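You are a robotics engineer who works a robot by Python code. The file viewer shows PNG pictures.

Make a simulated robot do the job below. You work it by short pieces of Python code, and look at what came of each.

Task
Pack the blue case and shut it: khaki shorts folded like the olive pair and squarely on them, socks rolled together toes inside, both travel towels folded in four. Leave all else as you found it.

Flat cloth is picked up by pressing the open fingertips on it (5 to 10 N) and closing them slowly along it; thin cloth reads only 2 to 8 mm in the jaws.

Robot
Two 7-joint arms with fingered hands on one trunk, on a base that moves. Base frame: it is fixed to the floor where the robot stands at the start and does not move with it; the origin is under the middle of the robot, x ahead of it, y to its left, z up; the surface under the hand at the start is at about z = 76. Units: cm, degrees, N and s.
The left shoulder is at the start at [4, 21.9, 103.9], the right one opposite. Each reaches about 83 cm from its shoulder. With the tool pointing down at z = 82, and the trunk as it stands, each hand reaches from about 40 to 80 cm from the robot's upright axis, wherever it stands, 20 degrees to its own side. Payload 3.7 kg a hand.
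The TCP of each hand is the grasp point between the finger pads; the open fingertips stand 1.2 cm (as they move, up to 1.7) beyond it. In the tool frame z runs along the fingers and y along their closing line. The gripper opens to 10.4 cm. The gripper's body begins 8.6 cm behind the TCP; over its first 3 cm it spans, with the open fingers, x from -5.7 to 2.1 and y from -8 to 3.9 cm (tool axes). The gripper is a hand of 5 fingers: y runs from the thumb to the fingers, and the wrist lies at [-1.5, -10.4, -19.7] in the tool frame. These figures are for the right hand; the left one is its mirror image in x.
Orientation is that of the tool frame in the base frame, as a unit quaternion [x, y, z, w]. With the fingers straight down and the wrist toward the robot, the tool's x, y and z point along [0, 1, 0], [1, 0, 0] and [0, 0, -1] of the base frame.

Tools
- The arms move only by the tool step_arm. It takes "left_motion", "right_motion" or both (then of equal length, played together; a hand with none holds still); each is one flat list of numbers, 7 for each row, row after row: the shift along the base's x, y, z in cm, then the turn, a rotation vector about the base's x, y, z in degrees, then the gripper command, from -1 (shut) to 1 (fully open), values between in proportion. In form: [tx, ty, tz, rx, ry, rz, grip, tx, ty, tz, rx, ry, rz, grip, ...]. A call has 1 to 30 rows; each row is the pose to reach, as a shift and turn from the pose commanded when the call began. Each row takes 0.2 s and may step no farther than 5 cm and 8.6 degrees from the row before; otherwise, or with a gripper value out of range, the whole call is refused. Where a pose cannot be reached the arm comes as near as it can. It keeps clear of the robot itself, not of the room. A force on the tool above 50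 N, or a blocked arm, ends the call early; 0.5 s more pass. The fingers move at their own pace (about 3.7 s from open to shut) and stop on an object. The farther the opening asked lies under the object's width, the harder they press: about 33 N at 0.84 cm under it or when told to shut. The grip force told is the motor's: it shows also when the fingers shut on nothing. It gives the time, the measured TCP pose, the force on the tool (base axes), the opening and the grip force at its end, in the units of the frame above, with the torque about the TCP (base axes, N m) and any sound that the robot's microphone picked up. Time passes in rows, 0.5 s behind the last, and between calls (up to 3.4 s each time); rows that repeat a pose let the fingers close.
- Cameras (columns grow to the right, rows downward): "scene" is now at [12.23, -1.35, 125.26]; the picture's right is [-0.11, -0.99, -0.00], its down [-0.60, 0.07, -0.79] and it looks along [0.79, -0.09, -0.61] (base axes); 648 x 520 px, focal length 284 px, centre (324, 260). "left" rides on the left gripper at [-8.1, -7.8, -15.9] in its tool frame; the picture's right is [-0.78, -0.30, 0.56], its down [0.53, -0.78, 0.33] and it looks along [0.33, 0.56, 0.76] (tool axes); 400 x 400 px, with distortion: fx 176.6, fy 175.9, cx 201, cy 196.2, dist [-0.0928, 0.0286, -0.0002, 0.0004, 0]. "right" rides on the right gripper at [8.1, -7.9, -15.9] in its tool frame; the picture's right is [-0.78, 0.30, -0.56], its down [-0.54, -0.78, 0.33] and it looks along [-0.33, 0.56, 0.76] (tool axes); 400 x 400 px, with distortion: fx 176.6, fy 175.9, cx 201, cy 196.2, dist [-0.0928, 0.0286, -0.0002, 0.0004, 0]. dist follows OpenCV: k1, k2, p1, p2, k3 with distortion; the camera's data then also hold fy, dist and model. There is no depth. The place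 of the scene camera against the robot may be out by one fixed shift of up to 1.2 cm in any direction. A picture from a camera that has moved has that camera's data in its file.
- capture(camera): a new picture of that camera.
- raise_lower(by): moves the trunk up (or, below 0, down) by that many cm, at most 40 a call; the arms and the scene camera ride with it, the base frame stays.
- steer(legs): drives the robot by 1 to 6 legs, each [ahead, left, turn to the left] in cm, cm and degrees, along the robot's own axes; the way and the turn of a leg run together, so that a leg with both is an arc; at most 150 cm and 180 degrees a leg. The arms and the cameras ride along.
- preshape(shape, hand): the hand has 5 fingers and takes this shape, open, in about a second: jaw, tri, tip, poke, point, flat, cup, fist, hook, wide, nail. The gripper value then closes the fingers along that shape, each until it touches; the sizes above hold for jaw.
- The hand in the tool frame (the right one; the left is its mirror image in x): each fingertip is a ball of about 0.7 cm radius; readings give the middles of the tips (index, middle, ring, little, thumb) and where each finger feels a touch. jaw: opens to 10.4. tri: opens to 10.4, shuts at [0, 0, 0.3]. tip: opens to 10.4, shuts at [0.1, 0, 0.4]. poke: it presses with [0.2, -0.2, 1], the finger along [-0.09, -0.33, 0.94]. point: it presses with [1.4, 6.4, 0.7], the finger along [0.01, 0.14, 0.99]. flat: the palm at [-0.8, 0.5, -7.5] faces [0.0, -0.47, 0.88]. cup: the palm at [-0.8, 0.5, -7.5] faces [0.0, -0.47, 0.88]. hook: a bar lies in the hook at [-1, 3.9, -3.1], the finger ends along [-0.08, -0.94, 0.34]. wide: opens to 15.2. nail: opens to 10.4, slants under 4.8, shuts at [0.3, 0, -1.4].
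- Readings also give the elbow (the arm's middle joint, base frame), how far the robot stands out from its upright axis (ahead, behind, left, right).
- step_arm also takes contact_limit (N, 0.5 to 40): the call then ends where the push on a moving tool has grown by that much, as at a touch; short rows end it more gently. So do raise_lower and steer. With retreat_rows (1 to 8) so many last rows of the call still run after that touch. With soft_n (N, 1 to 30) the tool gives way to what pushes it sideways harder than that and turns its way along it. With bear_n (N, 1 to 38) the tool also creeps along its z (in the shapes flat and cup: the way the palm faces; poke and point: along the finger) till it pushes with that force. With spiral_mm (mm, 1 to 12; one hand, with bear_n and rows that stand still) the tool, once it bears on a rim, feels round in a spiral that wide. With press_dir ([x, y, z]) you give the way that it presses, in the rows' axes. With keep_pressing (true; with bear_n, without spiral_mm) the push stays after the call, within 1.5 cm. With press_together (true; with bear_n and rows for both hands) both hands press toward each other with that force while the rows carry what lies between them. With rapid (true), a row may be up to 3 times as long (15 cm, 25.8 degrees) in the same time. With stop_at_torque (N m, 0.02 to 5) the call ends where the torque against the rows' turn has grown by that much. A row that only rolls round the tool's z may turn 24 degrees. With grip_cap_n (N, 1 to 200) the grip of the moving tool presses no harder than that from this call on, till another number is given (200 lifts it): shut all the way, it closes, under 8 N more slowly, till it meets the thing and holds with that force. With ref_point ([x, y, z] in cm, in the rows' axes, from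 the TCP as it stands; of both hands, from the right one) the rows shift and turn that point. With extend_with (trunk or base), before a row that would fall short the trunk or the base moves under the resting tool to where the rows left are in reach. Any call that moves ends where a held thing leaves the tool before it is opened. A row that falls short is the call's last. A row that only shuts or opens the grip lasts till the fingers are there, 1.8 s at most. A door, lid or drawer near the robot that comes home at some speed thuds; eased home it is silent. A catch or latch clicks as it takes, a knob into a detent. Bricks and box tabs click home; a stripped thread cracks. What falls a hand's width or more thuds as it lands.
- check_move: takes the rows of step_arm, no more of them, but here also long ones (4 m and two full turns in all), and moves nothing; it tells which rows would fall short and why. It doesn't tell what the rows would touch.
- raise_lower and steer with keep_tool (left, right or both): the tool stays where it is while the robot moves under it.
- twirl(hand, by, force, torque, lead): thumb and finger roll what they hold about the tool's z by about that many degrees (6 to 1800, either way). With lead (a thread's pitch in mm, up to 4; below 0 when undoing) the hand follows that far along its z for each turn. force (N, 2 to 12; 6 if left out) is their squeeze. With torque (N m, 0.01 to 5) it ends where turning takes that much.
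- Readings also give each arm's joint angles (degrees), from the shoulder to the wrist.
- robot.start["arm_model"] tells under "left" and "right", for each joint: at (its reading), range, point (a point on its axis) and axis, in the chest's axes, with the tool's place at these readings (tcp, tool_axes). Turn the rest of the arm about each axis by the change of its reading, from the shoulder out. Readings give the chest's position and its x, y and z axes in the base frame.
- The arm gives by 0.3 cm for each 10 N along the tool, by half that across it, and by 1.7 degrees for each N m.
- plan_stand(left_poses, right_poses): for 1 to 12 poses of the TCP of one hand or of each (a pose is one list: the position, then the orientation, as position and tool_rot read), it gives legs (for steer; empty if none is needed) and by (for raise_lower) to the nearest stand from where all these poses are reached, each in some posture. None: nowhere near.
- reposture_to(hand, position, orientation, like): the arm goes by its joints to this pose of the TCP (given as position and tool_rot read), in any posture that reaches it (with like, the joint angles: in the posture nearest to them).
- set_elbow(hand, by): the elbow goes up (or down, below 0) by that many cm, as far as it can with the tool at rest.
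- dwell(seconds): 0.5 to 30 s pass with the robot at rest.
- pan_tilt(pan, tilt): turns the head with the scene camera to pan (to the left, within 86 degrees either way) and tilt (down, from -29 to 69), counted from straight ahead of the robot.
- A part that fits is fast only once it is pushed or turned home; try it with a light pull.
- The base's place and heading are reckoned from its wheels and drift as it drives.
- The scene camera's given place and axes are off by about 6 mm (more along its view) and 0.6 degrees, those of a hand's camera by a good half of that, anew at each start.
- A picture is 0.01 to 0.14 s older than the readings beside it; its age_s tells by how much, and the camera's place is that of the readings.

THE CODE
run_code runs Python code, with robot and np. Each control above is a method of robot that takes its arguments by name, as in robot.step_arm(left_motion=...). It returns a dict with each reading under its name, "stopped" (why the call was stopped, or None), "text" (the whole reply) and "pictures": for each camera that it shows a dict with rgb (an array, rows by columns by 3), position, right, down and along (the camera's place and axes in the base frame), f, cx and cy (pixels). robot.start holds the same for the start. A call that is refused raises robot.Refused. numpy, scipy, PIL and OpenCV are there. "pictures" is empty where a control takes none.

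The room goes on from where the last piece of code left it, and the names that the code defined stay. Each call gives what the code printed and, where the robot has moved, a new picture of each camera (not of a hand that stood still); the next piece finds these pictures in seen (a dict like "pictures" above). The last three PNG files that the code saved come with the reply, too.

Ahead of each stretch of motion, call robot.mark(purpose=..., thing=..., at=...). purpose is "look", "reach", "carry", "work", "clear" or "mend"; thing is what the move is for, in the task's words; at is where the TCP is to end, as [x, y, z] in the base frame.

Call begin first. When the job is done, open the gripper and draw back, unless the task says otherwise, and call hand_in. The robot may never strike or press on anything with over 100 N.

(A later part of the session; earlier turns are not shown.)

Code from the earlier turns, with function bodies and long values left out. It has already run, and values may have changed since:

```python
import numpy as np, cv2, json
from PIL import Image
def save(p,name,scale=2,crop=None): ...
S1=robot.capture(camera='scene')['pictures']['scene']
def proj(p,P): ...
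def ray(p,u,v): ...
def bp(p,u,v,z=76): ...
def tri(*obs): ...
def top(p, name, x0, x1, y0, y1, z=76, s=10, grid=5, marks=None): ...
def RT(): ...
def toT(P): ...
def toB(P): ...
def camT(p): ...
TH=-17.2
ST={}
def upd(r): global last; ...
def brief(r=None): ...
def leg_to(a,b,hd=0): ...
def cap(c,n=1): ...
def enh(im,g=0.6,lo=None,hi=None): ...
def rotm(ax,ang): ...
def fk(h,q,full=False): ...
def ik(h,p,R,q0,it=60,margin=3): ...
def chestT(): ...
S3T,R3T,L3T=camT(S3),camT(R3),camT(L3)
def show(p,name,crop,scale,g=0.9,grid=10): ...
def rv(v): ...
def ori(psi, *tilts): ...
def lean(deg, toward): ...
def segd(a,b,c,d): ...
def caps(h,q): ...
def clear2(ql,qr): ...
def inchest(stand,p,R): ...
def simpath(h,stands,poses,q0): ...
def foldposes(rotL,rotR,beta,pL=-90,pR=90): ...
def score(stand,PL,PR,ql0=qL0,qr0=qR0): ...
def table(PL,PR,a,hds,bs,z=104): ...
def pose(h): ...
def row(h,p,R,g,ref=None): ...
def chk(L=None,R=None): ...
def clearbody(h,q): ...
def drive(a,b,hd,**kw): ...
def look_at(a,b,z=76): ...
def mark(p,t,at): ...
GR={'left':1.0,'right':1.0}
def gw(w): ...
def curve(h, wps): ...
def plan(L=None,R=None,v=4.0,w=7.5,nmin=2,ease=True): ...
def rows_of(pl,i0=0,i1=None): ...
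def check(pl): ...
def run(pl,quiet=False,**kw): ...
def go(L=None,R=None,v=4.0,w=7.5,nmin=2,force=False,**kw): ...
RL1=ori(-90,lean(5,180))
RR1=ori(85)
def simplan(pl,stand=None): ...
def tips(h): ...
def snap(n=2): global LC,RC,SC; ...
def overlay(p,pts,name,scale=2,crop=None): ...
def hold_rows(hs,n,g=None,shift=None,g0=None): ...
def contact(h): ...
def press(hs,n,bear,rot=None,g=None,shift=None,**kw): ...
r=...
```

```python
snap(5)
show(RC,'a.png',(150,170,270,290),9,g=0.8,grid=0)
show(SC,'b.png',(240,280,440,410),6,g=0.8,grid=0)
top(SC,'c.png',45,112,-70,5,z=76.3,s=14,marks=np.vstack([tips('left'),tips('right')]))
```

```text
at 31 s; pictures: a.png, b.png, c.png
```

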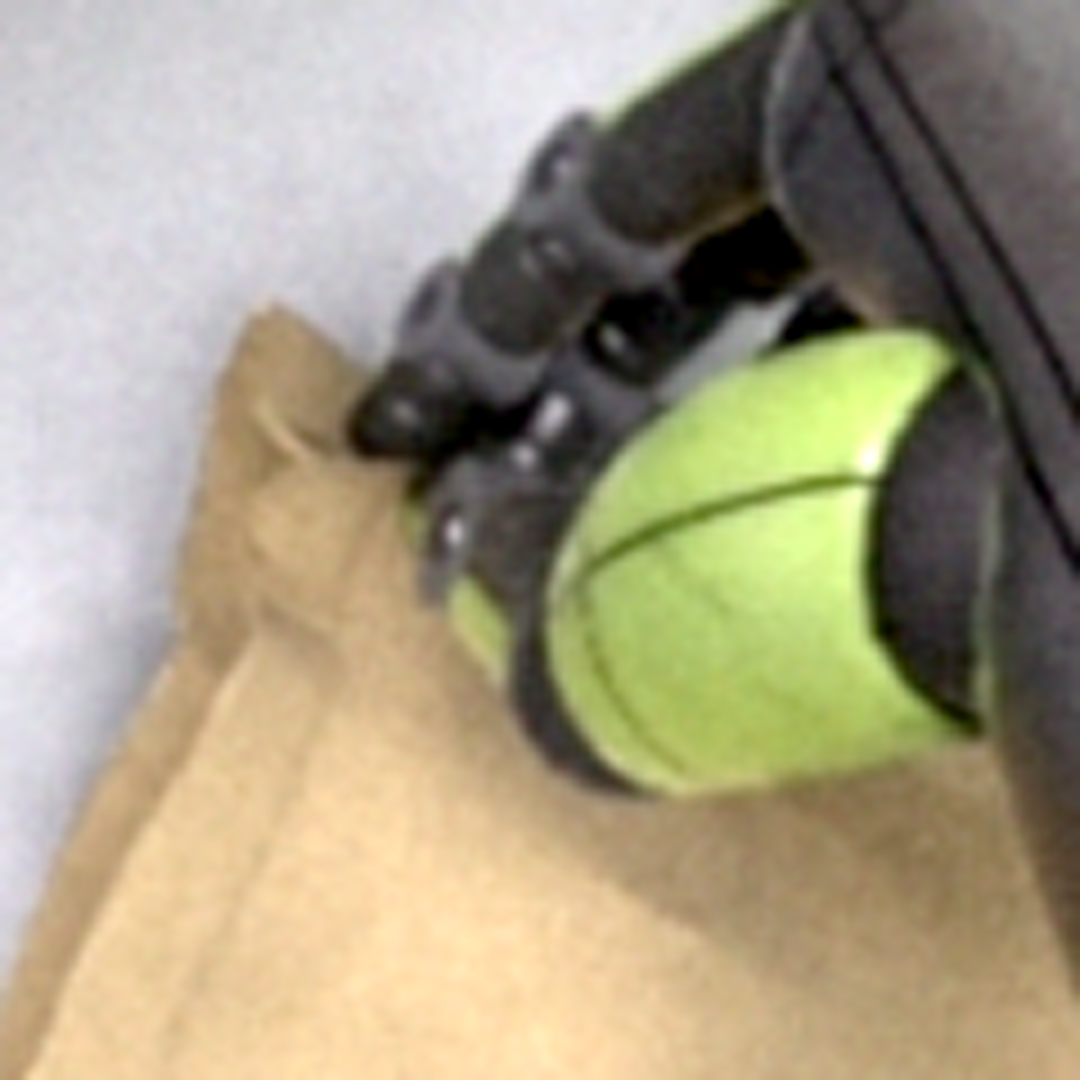

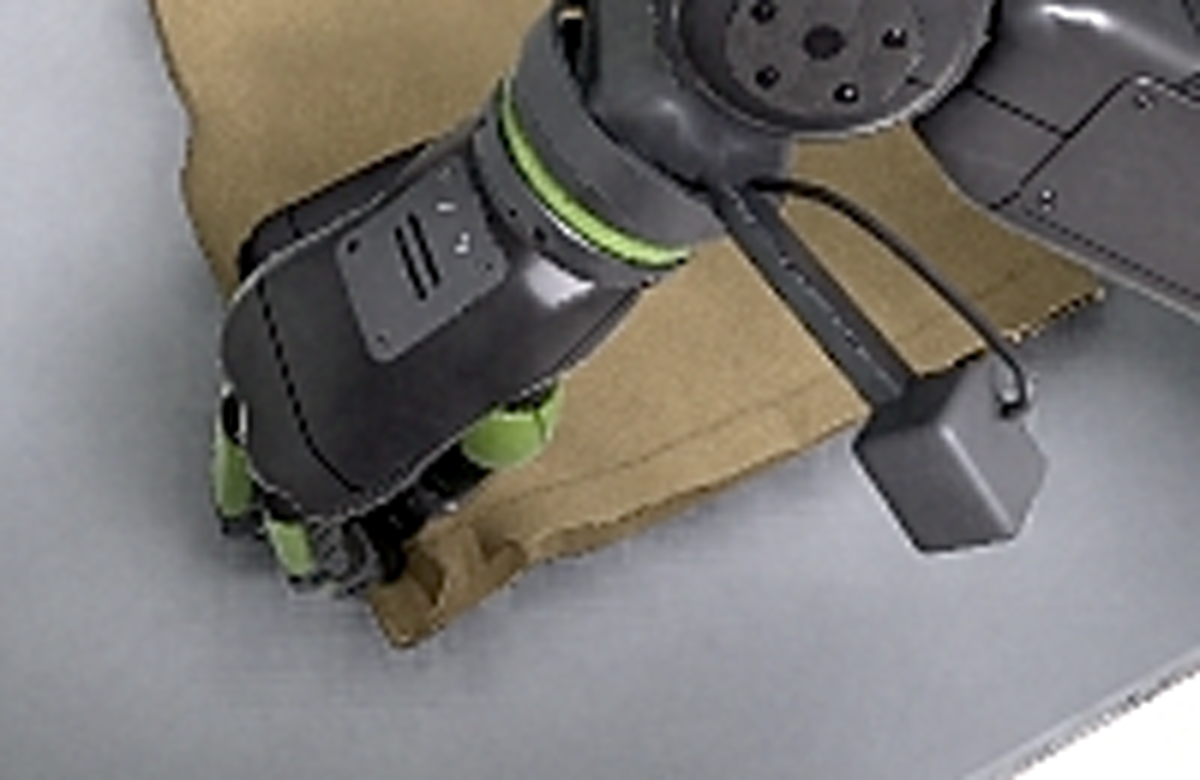

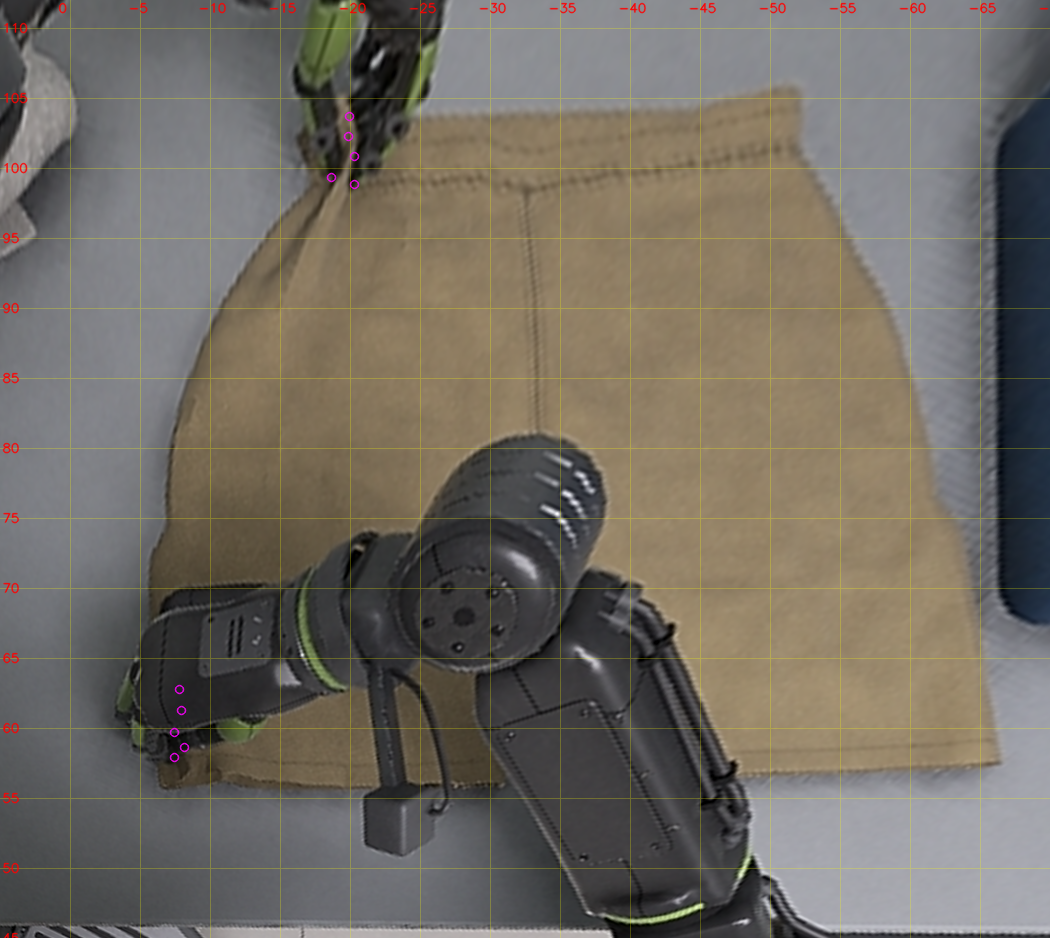

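```python
mark('work','khaki shorts',[99.3,-19.5,82])
go(L=[([99.3,-19.3,82],ori(-88,lean(8,180)),-1)],R=[([58.4,-9,81.5],None,-1)],v=1.2)
print(ST['left_fingertips'],ST['right_fingertips'])
snap(2)
Image.fromarray(np.hstack([show(LC,None,(110,120,310,320),3,grid=0),show(RC,None,(110,120,310,320),3,grid=0)])).save('a.png')
```

```text
t=32.7 stop=None base(T)=[31.9  1.5] hd=-27.5 chest z=106.9
 left T=[ 99.31 -19.34  81.53] w=0.49 gf=33.4 F=[-0.8  0.2 -0.7] q=[75.0, 11.6, -52.6, 33.6, 76.1, -64.9, -52.7]
 right T=[58.48 -9.16 81.27] w=0.3 gf=33.0 F=[ 0.3 -0.  -0.2] q=[48.9, 20.5, -57.5, 120.2, 78.2, -88.2, -27.2]
  ! left off by 0.5 cm 0.6 deg
[[-0.7, 1.3, 0.35], [1.13, 0.93, 0.4], [2.67, 0.44, 0.08], [4.28, 0.75, -1.22], [-0.36, -0.22, -0.04]] [[0.82, 0.76, 0.39], [-1.11, 1.12, 0.39], [-2.74, 0.5, 0.03], [-4.24, 0.71, -1.16], [-0.2, 0.4, -0.21]]
at 33 s; pictures: scene, right, left, a.png
```

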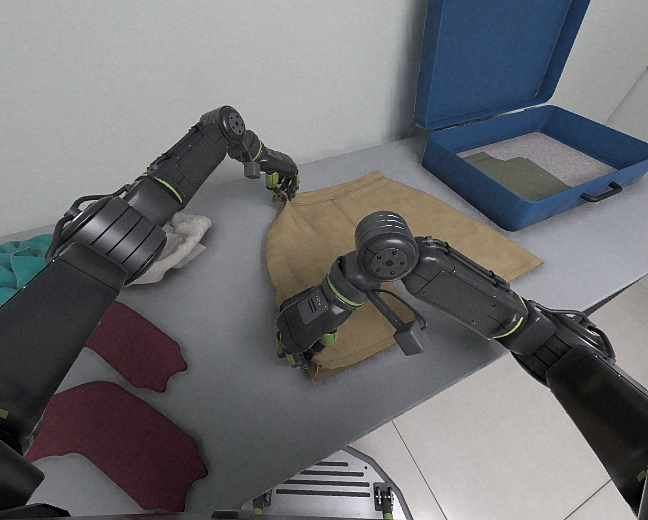

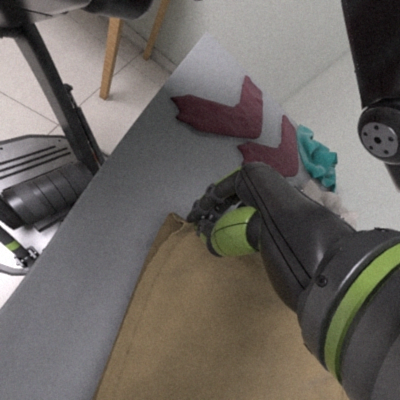

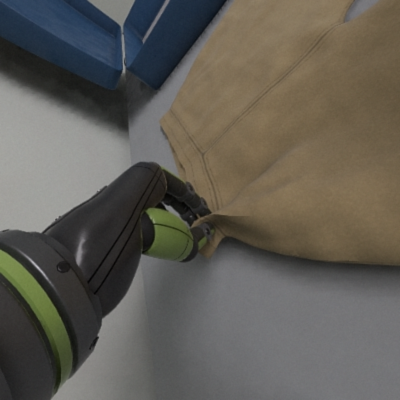

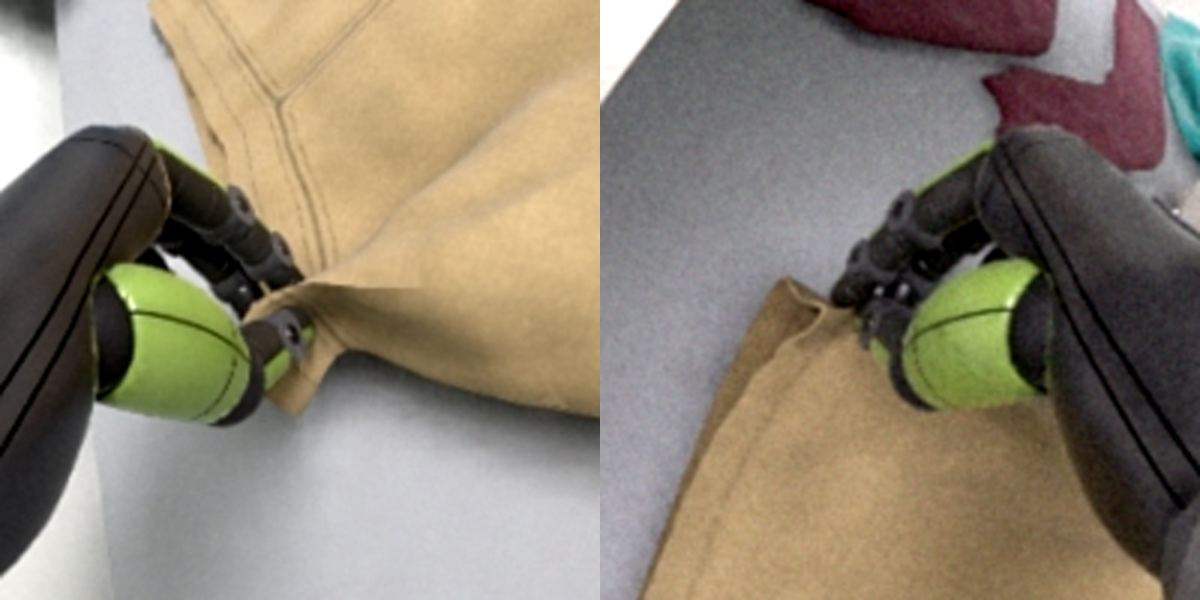

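```python
def stand_now():
    x,y,h=ST['robot x, y, heading'];p=toT([x,y,0]);return (p[0],p[1],h-TH,ST['chest position'][2])
def ride(P,s0,s1):
    Rz=rv([0,0,s1[2]-s0[2]]);p,Rm=P
    return Rz@(np.asarray(p,float)-[s0[0],s0[1],s0[3]])+[s1[0],s1[1],s1[3]],Rz@Rm
s0=stand_now()
L1=(np.array([98.5,-22.5,85.]),ori(-88,lean(12,180),lean(5,-90)));R1=(np.array([58.7,-17,93.]),ori(72,lean(12,-90)))
for s1 in [(29.5,-35,-14,s0[3]),(30.5,-34,-15,s0[3]),(31,-36,-13,s0[3])]:
    L2=ride(L1,s0,s1);R2=ride(R1,s0,s1);print(s1,L2[0].round(1),R2[0].round(1))
    for lb in (12,18,24):
        L3=(np.array([100.2,-46.3,79.5]),ori(-72,lean(lb,198),lean(25,-90)));R3=(np.array([59.5,-59.5,79.5]),ori(82,lean(28,-90)))
        print(lb,[np.round(x,1) for x in score(s1,L3,R3,ST['left_joint angles'],ST['right_joint angles'])])
print(score(s0,L1,R1,ST['left_joint angles'],ST['right_joint angles']))
```

```text
(29.5, -35, -14, 106.92) [ 99.9 -42.8  85. ] [ 59.9 -46.7  93. ]
12 [np.float64(3.4), np.float64(0.0), np.float64(16.6), array([ 82.9, -13.5, -72.3,   5. ,  65.7, -60.6, -47.4]), array([ 21.4,  54. , -27.5, 104.6, 119.3, -75.6, -71.2])]
18 [np.float64(5.4), np.float64(0.0), np.float64(16.9), array([ 81.4, -11.4, -71.8,  12.1,  58.6, -59.4, -44.1]), array([ 21.4,  54. , -27.5, 104.6, 119.3, -75.6, -71.2])]
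24 [np.float64(0.4), np.float64(0.0), np.float64(16.4), array([ 81.5, -14.6, -71.1,   7.5,  54.6, -56.1, -46.6]), array([ 21.4,  54. , -27.5, 104.6, 119.3, -75.6, -71.2])]
(30.5, -34, -15, 106.92) [100.7 -43.   85. ] [ 60.7 -46.3  93. ]
12 [np.float64(4.1), np.float64(0.0), np.float64(17.4), array([ 81.3,  -8.5, -72.2,  16.4,  61.9, -63.3, -40.1]), array([ 21.1,  54.9, -27.3, 104.4, 120.4, -76.6, -72.6])]
18 [np.float64(1.3), np.float64(0.0), np.float64(16.7), array([ 81.7, -12.6, -70.6,  10.3,  57.6, -60.2, -43.7]), array([ 21.1,  54.9, -27.3, 104.4, 120.4, -76.6, -72.6])]
24 [np.float64(0.0), np.float64(0.0), np.float64(17.2), array([ 79.8,  -9.6, -72.9,  19.3,  52.3, -60.5, -39.1]), array([ 21.1,  54.9, -27.3, 104.4, 120.4, -76.6, -72.6])]
(31, -36, -13, 106.92) [101.5 -42.6  85. ] [ 61.6 -47.2  93. ]
12 [np.float64(5.1), np.float64(0.0), np.float64(17.0), array([ 81.8, -11.1, -69.6,  12.1,  61.1, -63.4, -43.9]), array([ 16.8,  57.3, -25.9, 109.5, 120.2, -71.9, -71.1])]
18 [np.float64(0.3), np.float64(0.0), np.float64(16.4), array([ 82.2, -14.4, -69.4,   7.5,  57.9, -60.3, -46.7]), array([ 16.8,  57.3, -25.9, 109.5, 120.2, -71.9, -71.1])]
24 [np.float64(0.0), np.float64(0.0), np.float64(17.8), array([ 78.5,  -5.7, -73.7,  28.7,  51.4, -62.9, -36.2]), array([ 16.8,  57.3, -25.9, 109.5, 120.2, -71.9, -71.1])]
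(np.float64(0.005692201284811709), np.float64(0.005698227940527423), np.float64(12.210931106293497), array([ 79.75986259,   7.05173316, -56.82253487,  32.90477791,
        71.08489969, -66.27993009, -46.44970621]), array([ 52.03418582,  32.51969893, -35.74861957, 121.20014166,
        99.95685422, -88.21430597, -21.52275106]))
at 33 s; pictures: none, as the robot has not moved
```

```python
mark('work','khaki shorts',[98.5,-22.5,85])
L1=(np.array([98.6,-22.5,85.]),ori(-86,lean(16,180),lean(6,-90)))
go(L=[(L1[0],L1[1],-1)],R=[([58.5,-12,88],ori(79,lean(6,-90)),-1),(R1[0],R1[1],-1)],v=2.2)
snap(1)
```

```text
t=35.6 stop=None base(T)=[31.9  1.5] hd=-27.5 chest z=106.9
 left T=[ 98.55 -22.59  84.96] w=0.23 gf=33.2 F=[-0.4  0.1 -0.8] q=[78.3, 9.0, -58.4, 40.2, 66.3, -64.4, -40.5]
 right T=[ 58.72 -16.99  92.94] w=0.3 gf=32.3 F=[ 0.1 -0.1 -0.6] q=[52.4, 32.4, -35.8, 121.4, 99.5, -88.2, -21.1]
at 36 s; pictures: scene, right, left
```

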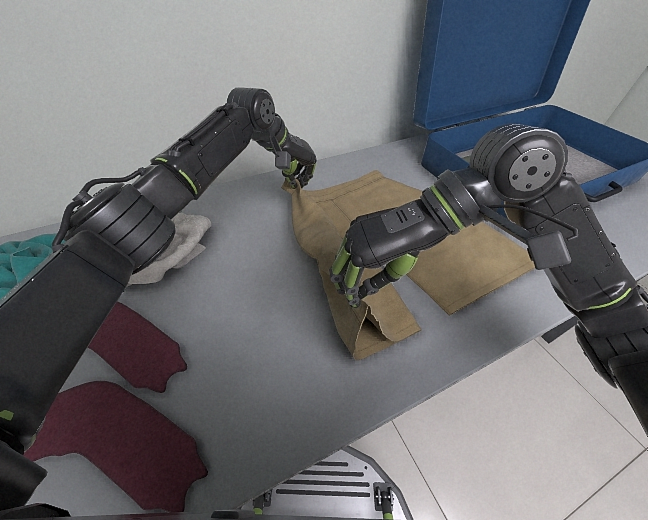

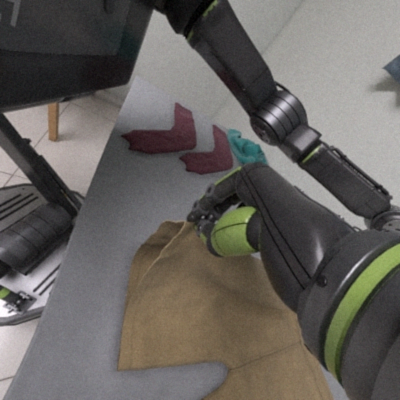

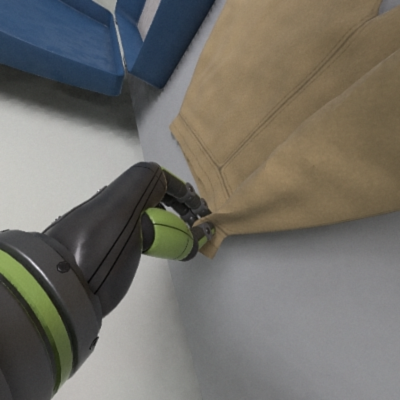

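```python
s0=stand_now();s1=(30,-34.5,-14,s0[3])
print(ride(pose('left'),s0,s1)[0],ride(pose('right'),s0,s1)[0])
mark('work','khaki shorts',ride(pose('left'),s0,s1)[0])
drive(*s1[:3])
snap(1)
top(SC,'a.png',45,112,-75,0,z=76.3,s=12,marks=np.vstack([tips('left'),tips('right')]))
```

```text
[100.43154632 -42.37539099  84.96      ] [ 60.39592197 -46.22477836  92.94      ]
t=38.4 stop=None base(T)=[ 29.8 -34.8] hd=-14.0 chest z=106.9
 left T=[100.42 -43.14  84.92] w=0.23 gf=33.5 F=[-0.7  0.3 -0.6] q=[78.3, 9.0, -58.4, 40.2, 66.3, -64.4, -40.5]
 right T=[ 60.35 -46.65  92.89] w=0.3 gf=32.7 F=[ 0.1  0.1 -0.4] q=[52.3, 32.4, -35.9, 121.4, 99.3, -88.1, -21.0]
at 38 s; pictures: scene, right, left, a.png
```

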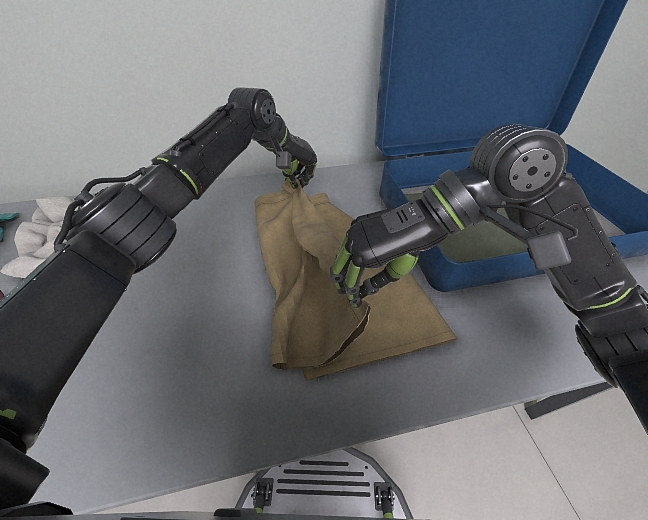

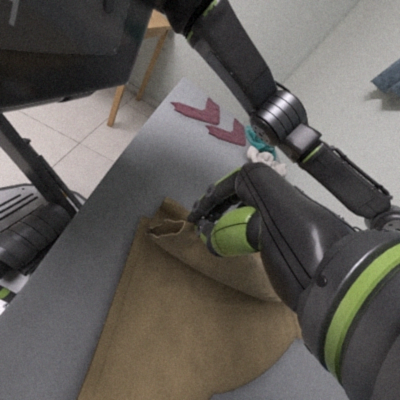

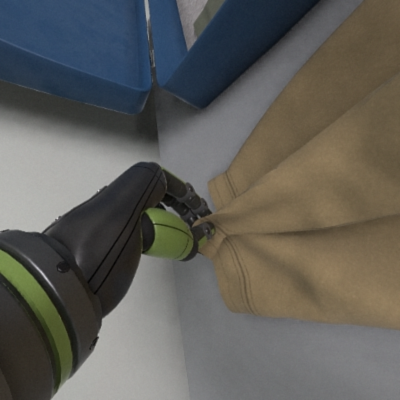

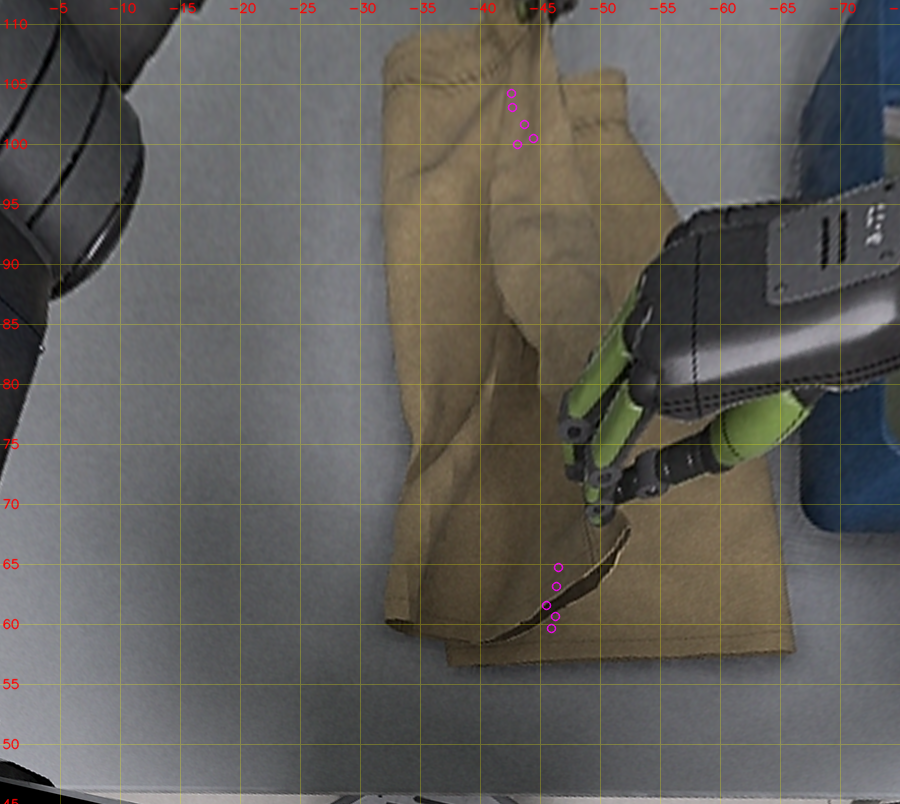

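```python
L3=(np.array([100.2,-47,80.]),ori(-74,lean(14,196),lean(30,-90)));R3=(np.array([59.3,-61.5,80]),ori(82,lean(30,-90)))
for s in [(33,-45,-15,106.9),(34,-45,-12,106.9),(32,-46,-14,106.9)]:
    print([np.round(x,1) for x in score(s,L3,R3,ST['left_joint angles'],ST['right_joint angles'])],[np.round(x,1) for x in score(s,pose('left'),pose('right'),ST['left_joint angles'],ST['right_joint angles'])])
mark('work','khaki shorts',L3[0])
drive(33,-45,-15,keep_tool='both')
go(L=[([100.2,-45.8,82],ori(-74,lean(14,196),lean(24,-90)),-1)],R=[([59.5,-54,89],ori(84,lean(22,-90)),-1),([59.2,-60,83],ori(82,lean(28,-90)),-1)],v=2.2)
snap(1)
top(SC,'a.png',45,112,-75,-15,z=77,s=14,marks=np.vstack([tips('left'),tips('right')]))
```

```text
[np.float64(0.0), np.float64(0.0), np.float64(16.1), array([ 76.5,  12.5, -70.7,  50. ,  56.1, -77.4, -33.7]), array([ 12.8,  45.5, -23.3, 119. , 107.7, -72. , -59.2])] [np.float64(0.0), np.float64(0.0), np.float64(6.4), array([ 70. ,  31.2, -56.1,  69.7,  68.3, -69.5, -34.1]), array([ 56.2,  18.7, -47.9, 126.7,  86.5, -83.2,  -4.8])]
[np.float64(0.0), np.float64(0.0), np.float64(15.0), array([ 76.8,   8.5, -71.4,  48.5,  56. , -77.2, -34. ]), array([  5.7,  50. , -18.5, 122.9, 109.3, -68.7, -60.2])] [np.float64(0.0), np.float64(0.0), np.float64(5.1), array([ 70.6,  27.6, -57. ,  69.1,  67.8, -69.6, -34. ]), array([ 55. ,  21.9, -46.3, 131.2,  85.8, -83. ,  -1.1])]
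[np.float64(0.0), np.float64(0.0), np.float64(16.0), array([ 77.2,  10.5, -70.3,  45.1,  56.7, -75.9, -37.3]), array([ 13.7,  44.4, -24.2, 118.7, 106.3, -71.1, -57.8])] [np.float64(0.0), np.float64(0.0), np.float64(7.0), array([ 70.9,  29.5, -55.8,  65.4,  69.2, -69.2, -37.7]), array([ 56.8,  17.7, -48.5, 125. ,  85.4, -82.8,  -4.7])]
t=41.2 stop=None base(T)=[ 33.2 -44.7] hd=-14.9 chest z=106.9
 left T=[100.61 -42.68  84.9 ] w=0.23 gf=33.4 F=[-0.8  0.4 -0.5] q=[69.5, 31.3, -54.8, 70.3, 67.6, -70.1, -34.2]
 right T=[ 60.59 -46.21  92.92] w=0.3 gf=32.7 F=[ 0.1  0.  -0.4] q=[56.2, 18.3, -47.6, 126.8, 86.4, -83.4, -4.6]
t=44.2 stop=None base(T)=[ 33.1 -44.7] hd=-14.9 chest z=106.9
 left T=[100.24 -45.84  81.96] w=0.23 gf=33.2 F=[-1.7 -0.4 -0.1] q=[75.1, 18.2, -65.0, 58.0, 57.5, -77.9, -33.2]
 right T=[ 59.12 -60.13  83.  ] w=0.3 gf=32.9 F=[ 1.3  1.1 -0.4] q=[17.8, 46.6, -24.9, 124.5, 106.2, -71.1, -50.5]
at 44 s; pictures: scene, right, left, a.png
```

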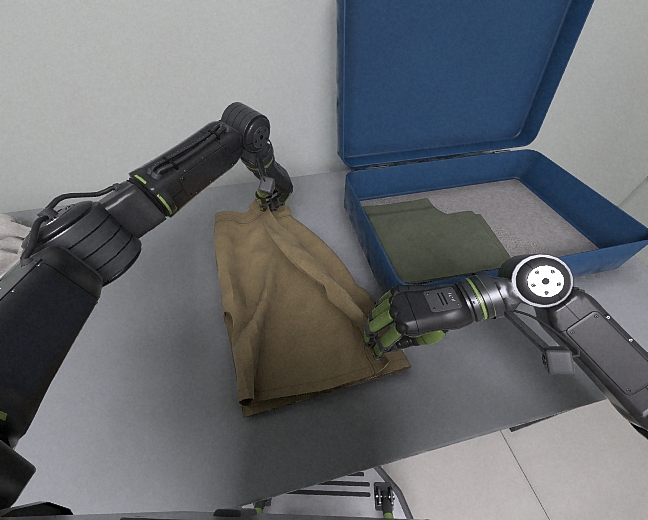

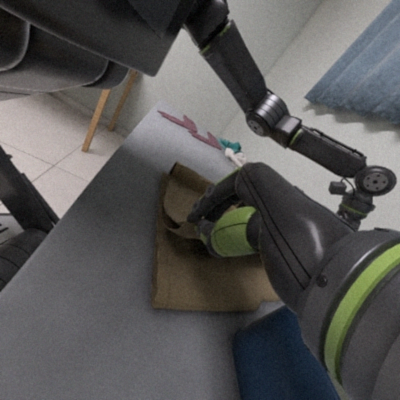

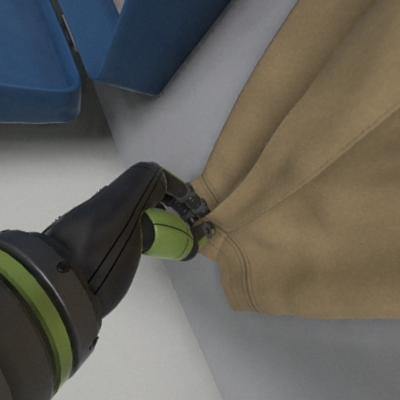

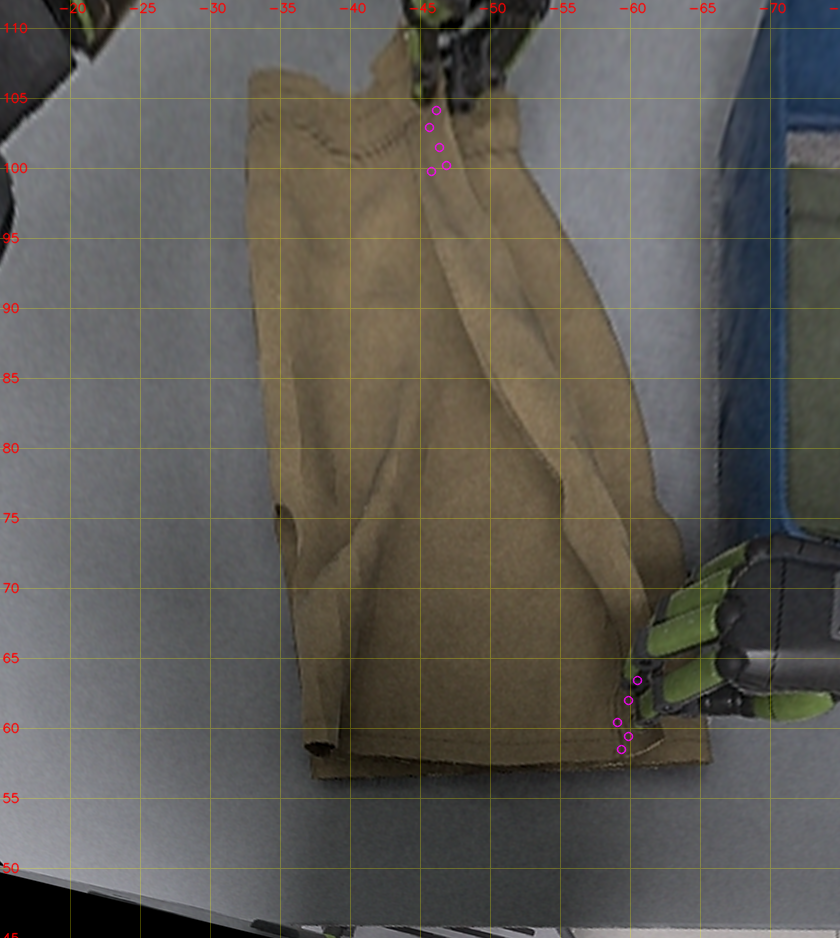

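```python
snap(5)
show(SC,'a.png',(200,180,430,430),4.5,g=0.7,grid=0)
show(RC,'b.png',(130,140,290,320),6,g=0.6,grid=0)
show(LC,'c.png',(150,120,400,340),4,g=0.8,grid=0)
```

```text
at 44 s; pictures: a.png, b.png, c.png
```

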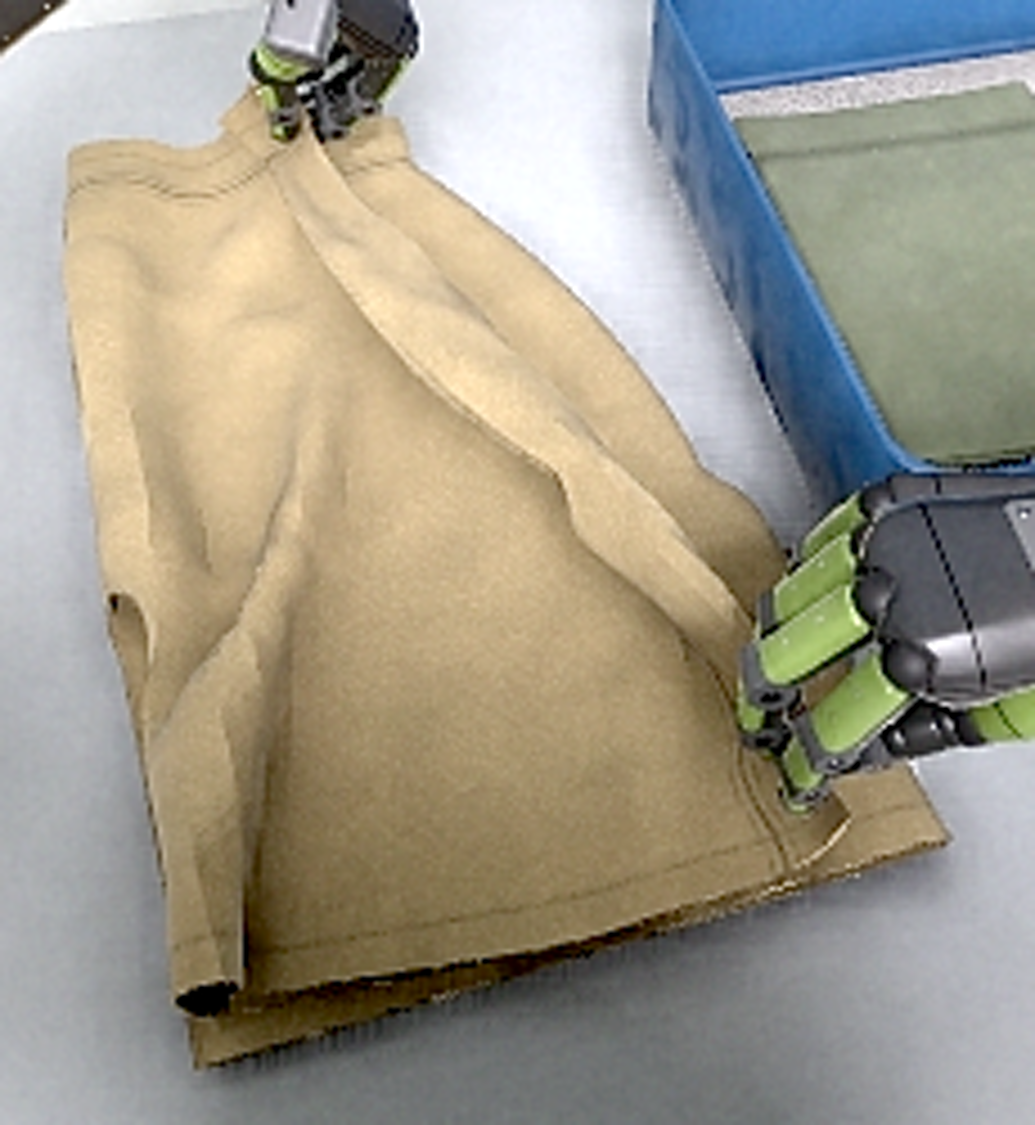

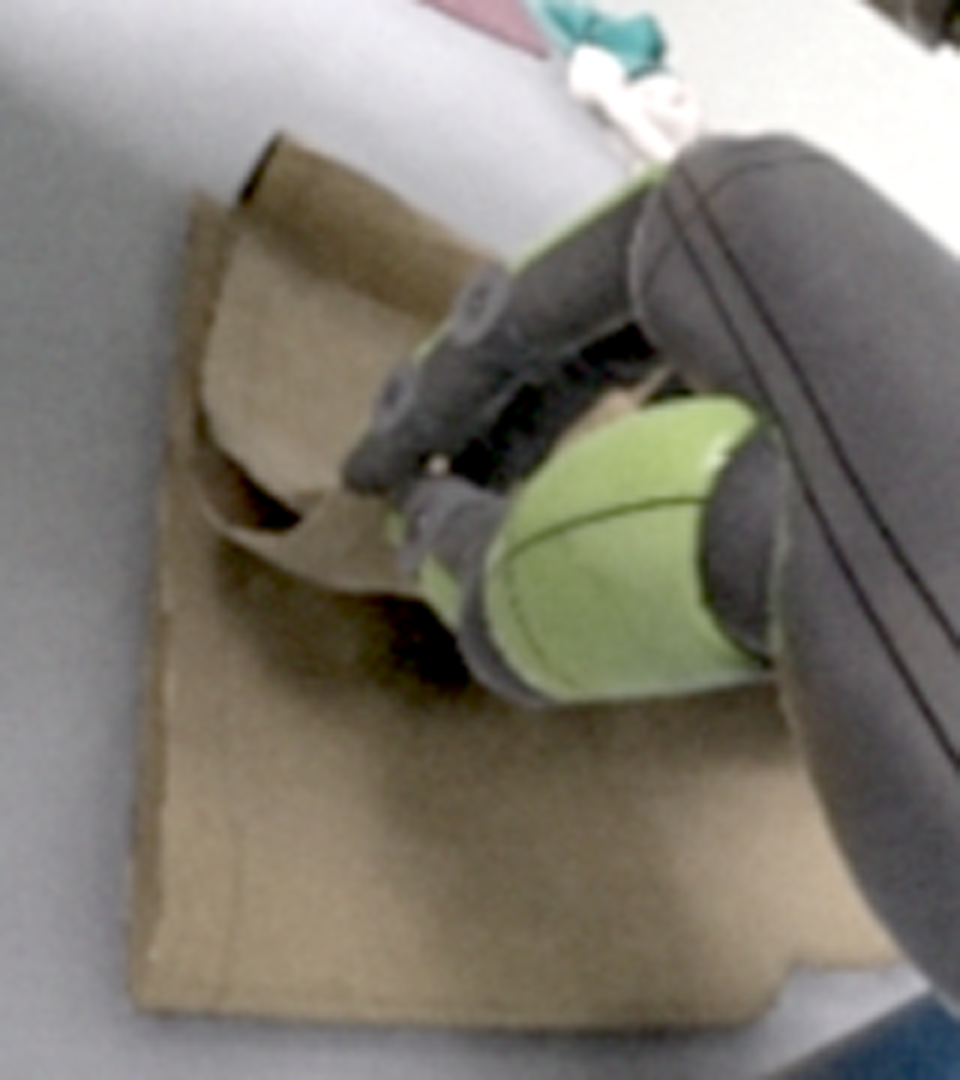

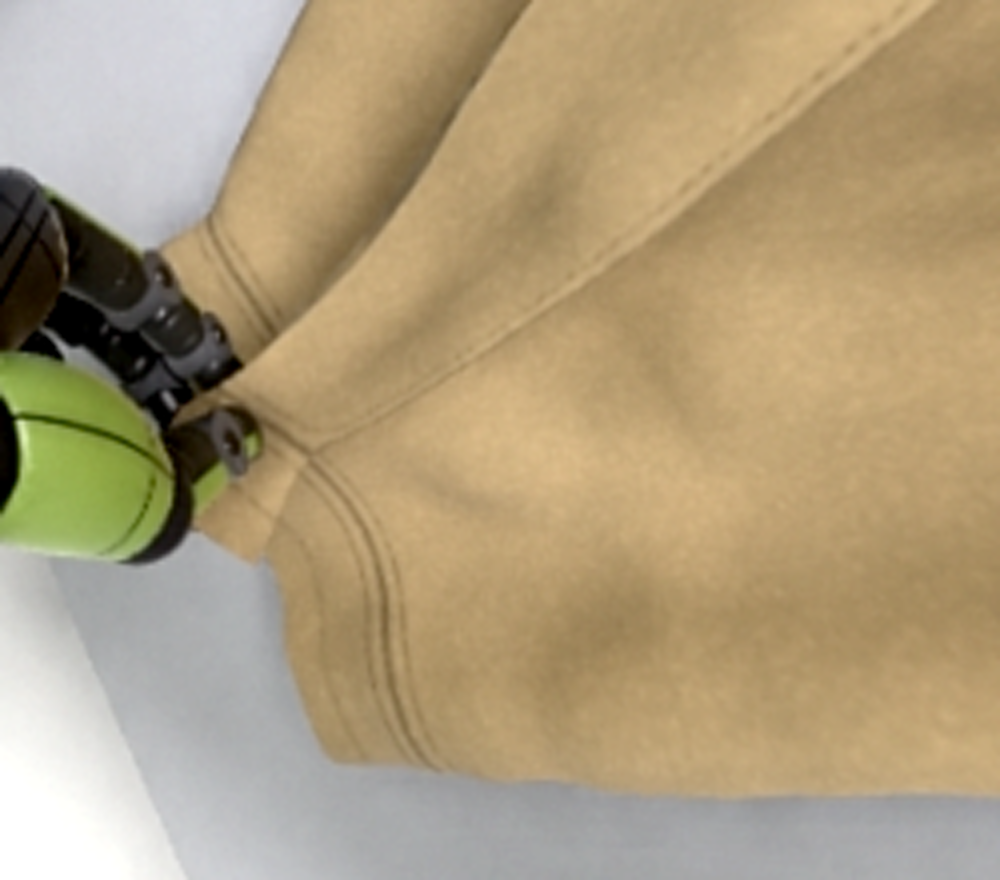

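```python
RLe=ori(-76,lean(14,196),lean(26,-90));RRe=ori(82,lean(26,-90))
mark('work','khaki shorts',[100,-47.6,79.6])
go(L=[([100,-47.6,79.6],RLe,-1)],R=[([58.6,-62.3,79.],RRe,-1)],v=1.2)
snap(1);A1=show(SC,None,(200,180,430,430),3,g=0.7,grid=0)
mark('clear','khaki shorts',[100,-52,86])
go(L=[([100,-49.2,79.9],None,gw(3.2),1),([100,-51.5,81],None,None,1.6),([99,-52,87],None,None,2.2)],R=[([58.6,-63.8,79.3],None,gw(3.2),1),([58.4,-66,80.5],None,None,1.6),([57,-66.5,87],None,None,2.2)],v=2.5,nmin=13)
snap(2)
Image.fromarray(np.hstack([A1,show(SC,None,(200,180,430,430),3,g=0.7,grid=0)])).save('b.png')
top(SC,'a.png',45,112,-75,-15,z=77,s=14)
```

```text
t=45.7 stop=None base(T)=[ 33.1 -44.7] hd=-14.9 chest z=106.9
 left T=[ 99.99 -47.58  79.67] w=0.23 gf=32.9 F=[-1.2 -0.4  0.2] q=[74.4, 13.6, -66.7, 52.6, 56.0, -76.6, -34.8]
 right T=[ 58.72 -62.3   78.96] w=0.3 gf=32.7 F=[ 1.6  1.2 -0.2] q=[12.3, 48.5, -24.1, 120.8, 105.8, -71.1, -58.7]
t=49.4 stop=None base(T)=[ 33.1 -44.7] hd=-14.9 chest z=106.9
 left T=[ 99.01 -52.05  86.96] w=3.0 gf=0.1 F=[-0.1 -0.  -0.2] q=[81.9, 6.4, -64.4, 47.3, 56.7, -83.7, -34.2]
 right T=[ 56.89 -66.5   86.99] w=3.19 gf=0.1 F=[-0.1  0.2  0. ] q=[14.8, 57.9, -13.2, 125.5, 119.0, -75.5, -53.5]
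at 49 s; pictures: scene, right, left, b.png, a.png
```

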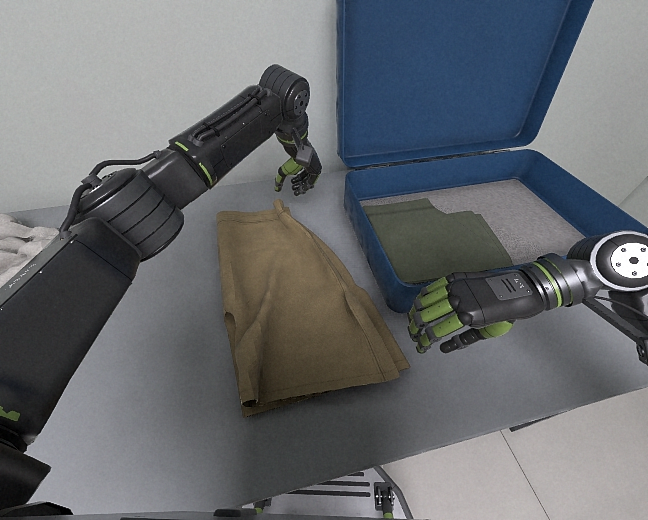

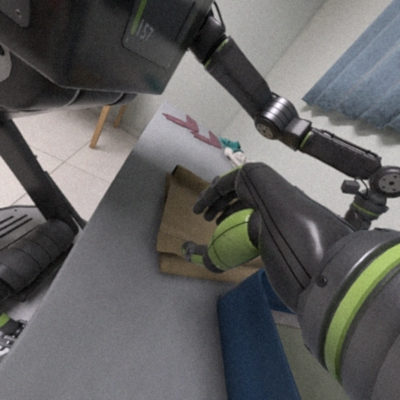

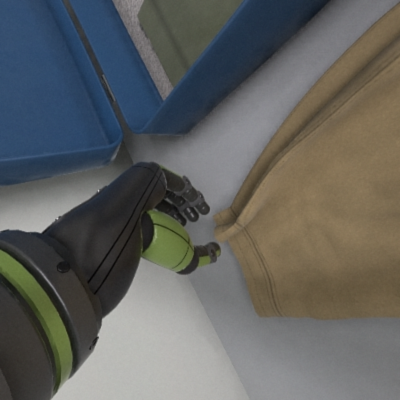

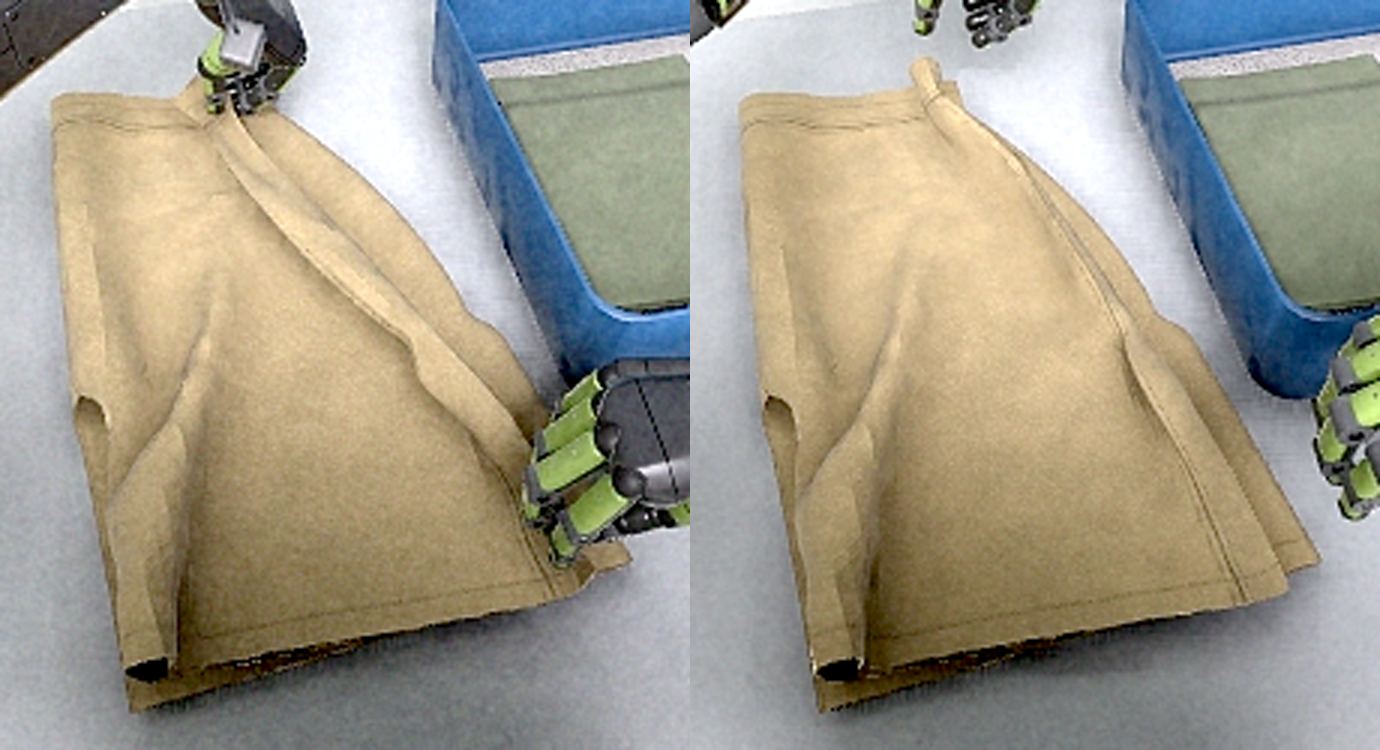

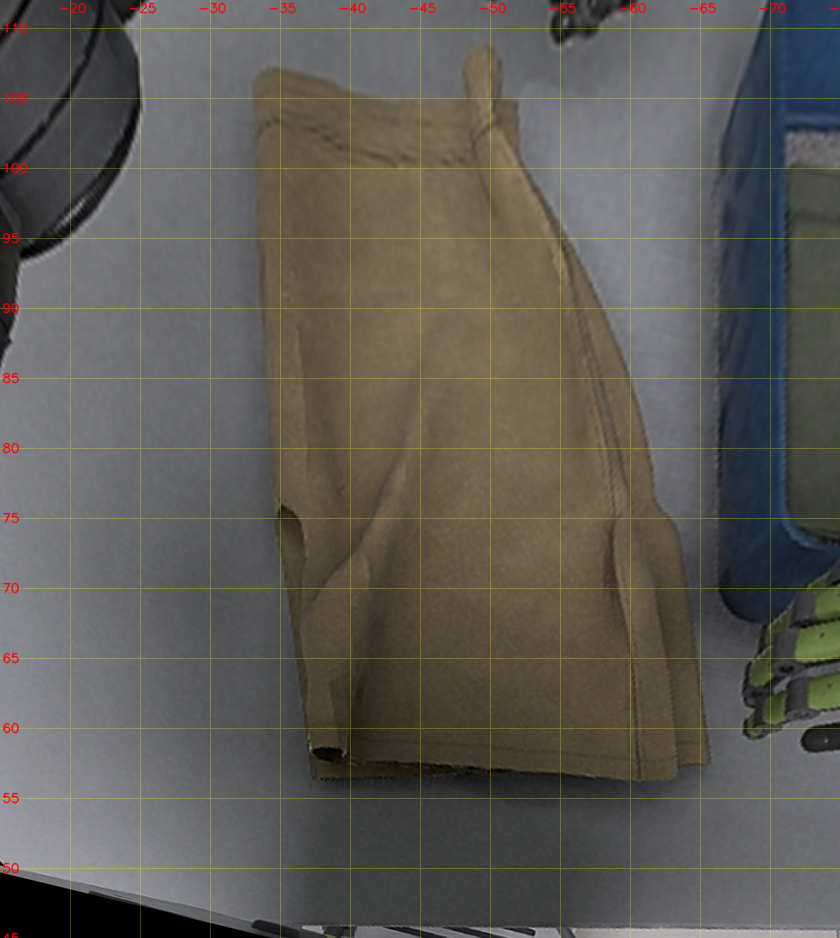

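```python
S6=SC
show(S3T,'a.png',(245,20,505,305),4,g=None)
show(S6,'b.png',(325,0,648,320),3.4,g=None,grid=20)
show(camT(S1),'c.png',(325,55,535,255),5,g=None)
```

```text
at 49 s; pictures: a.png, b.png, c.png
```

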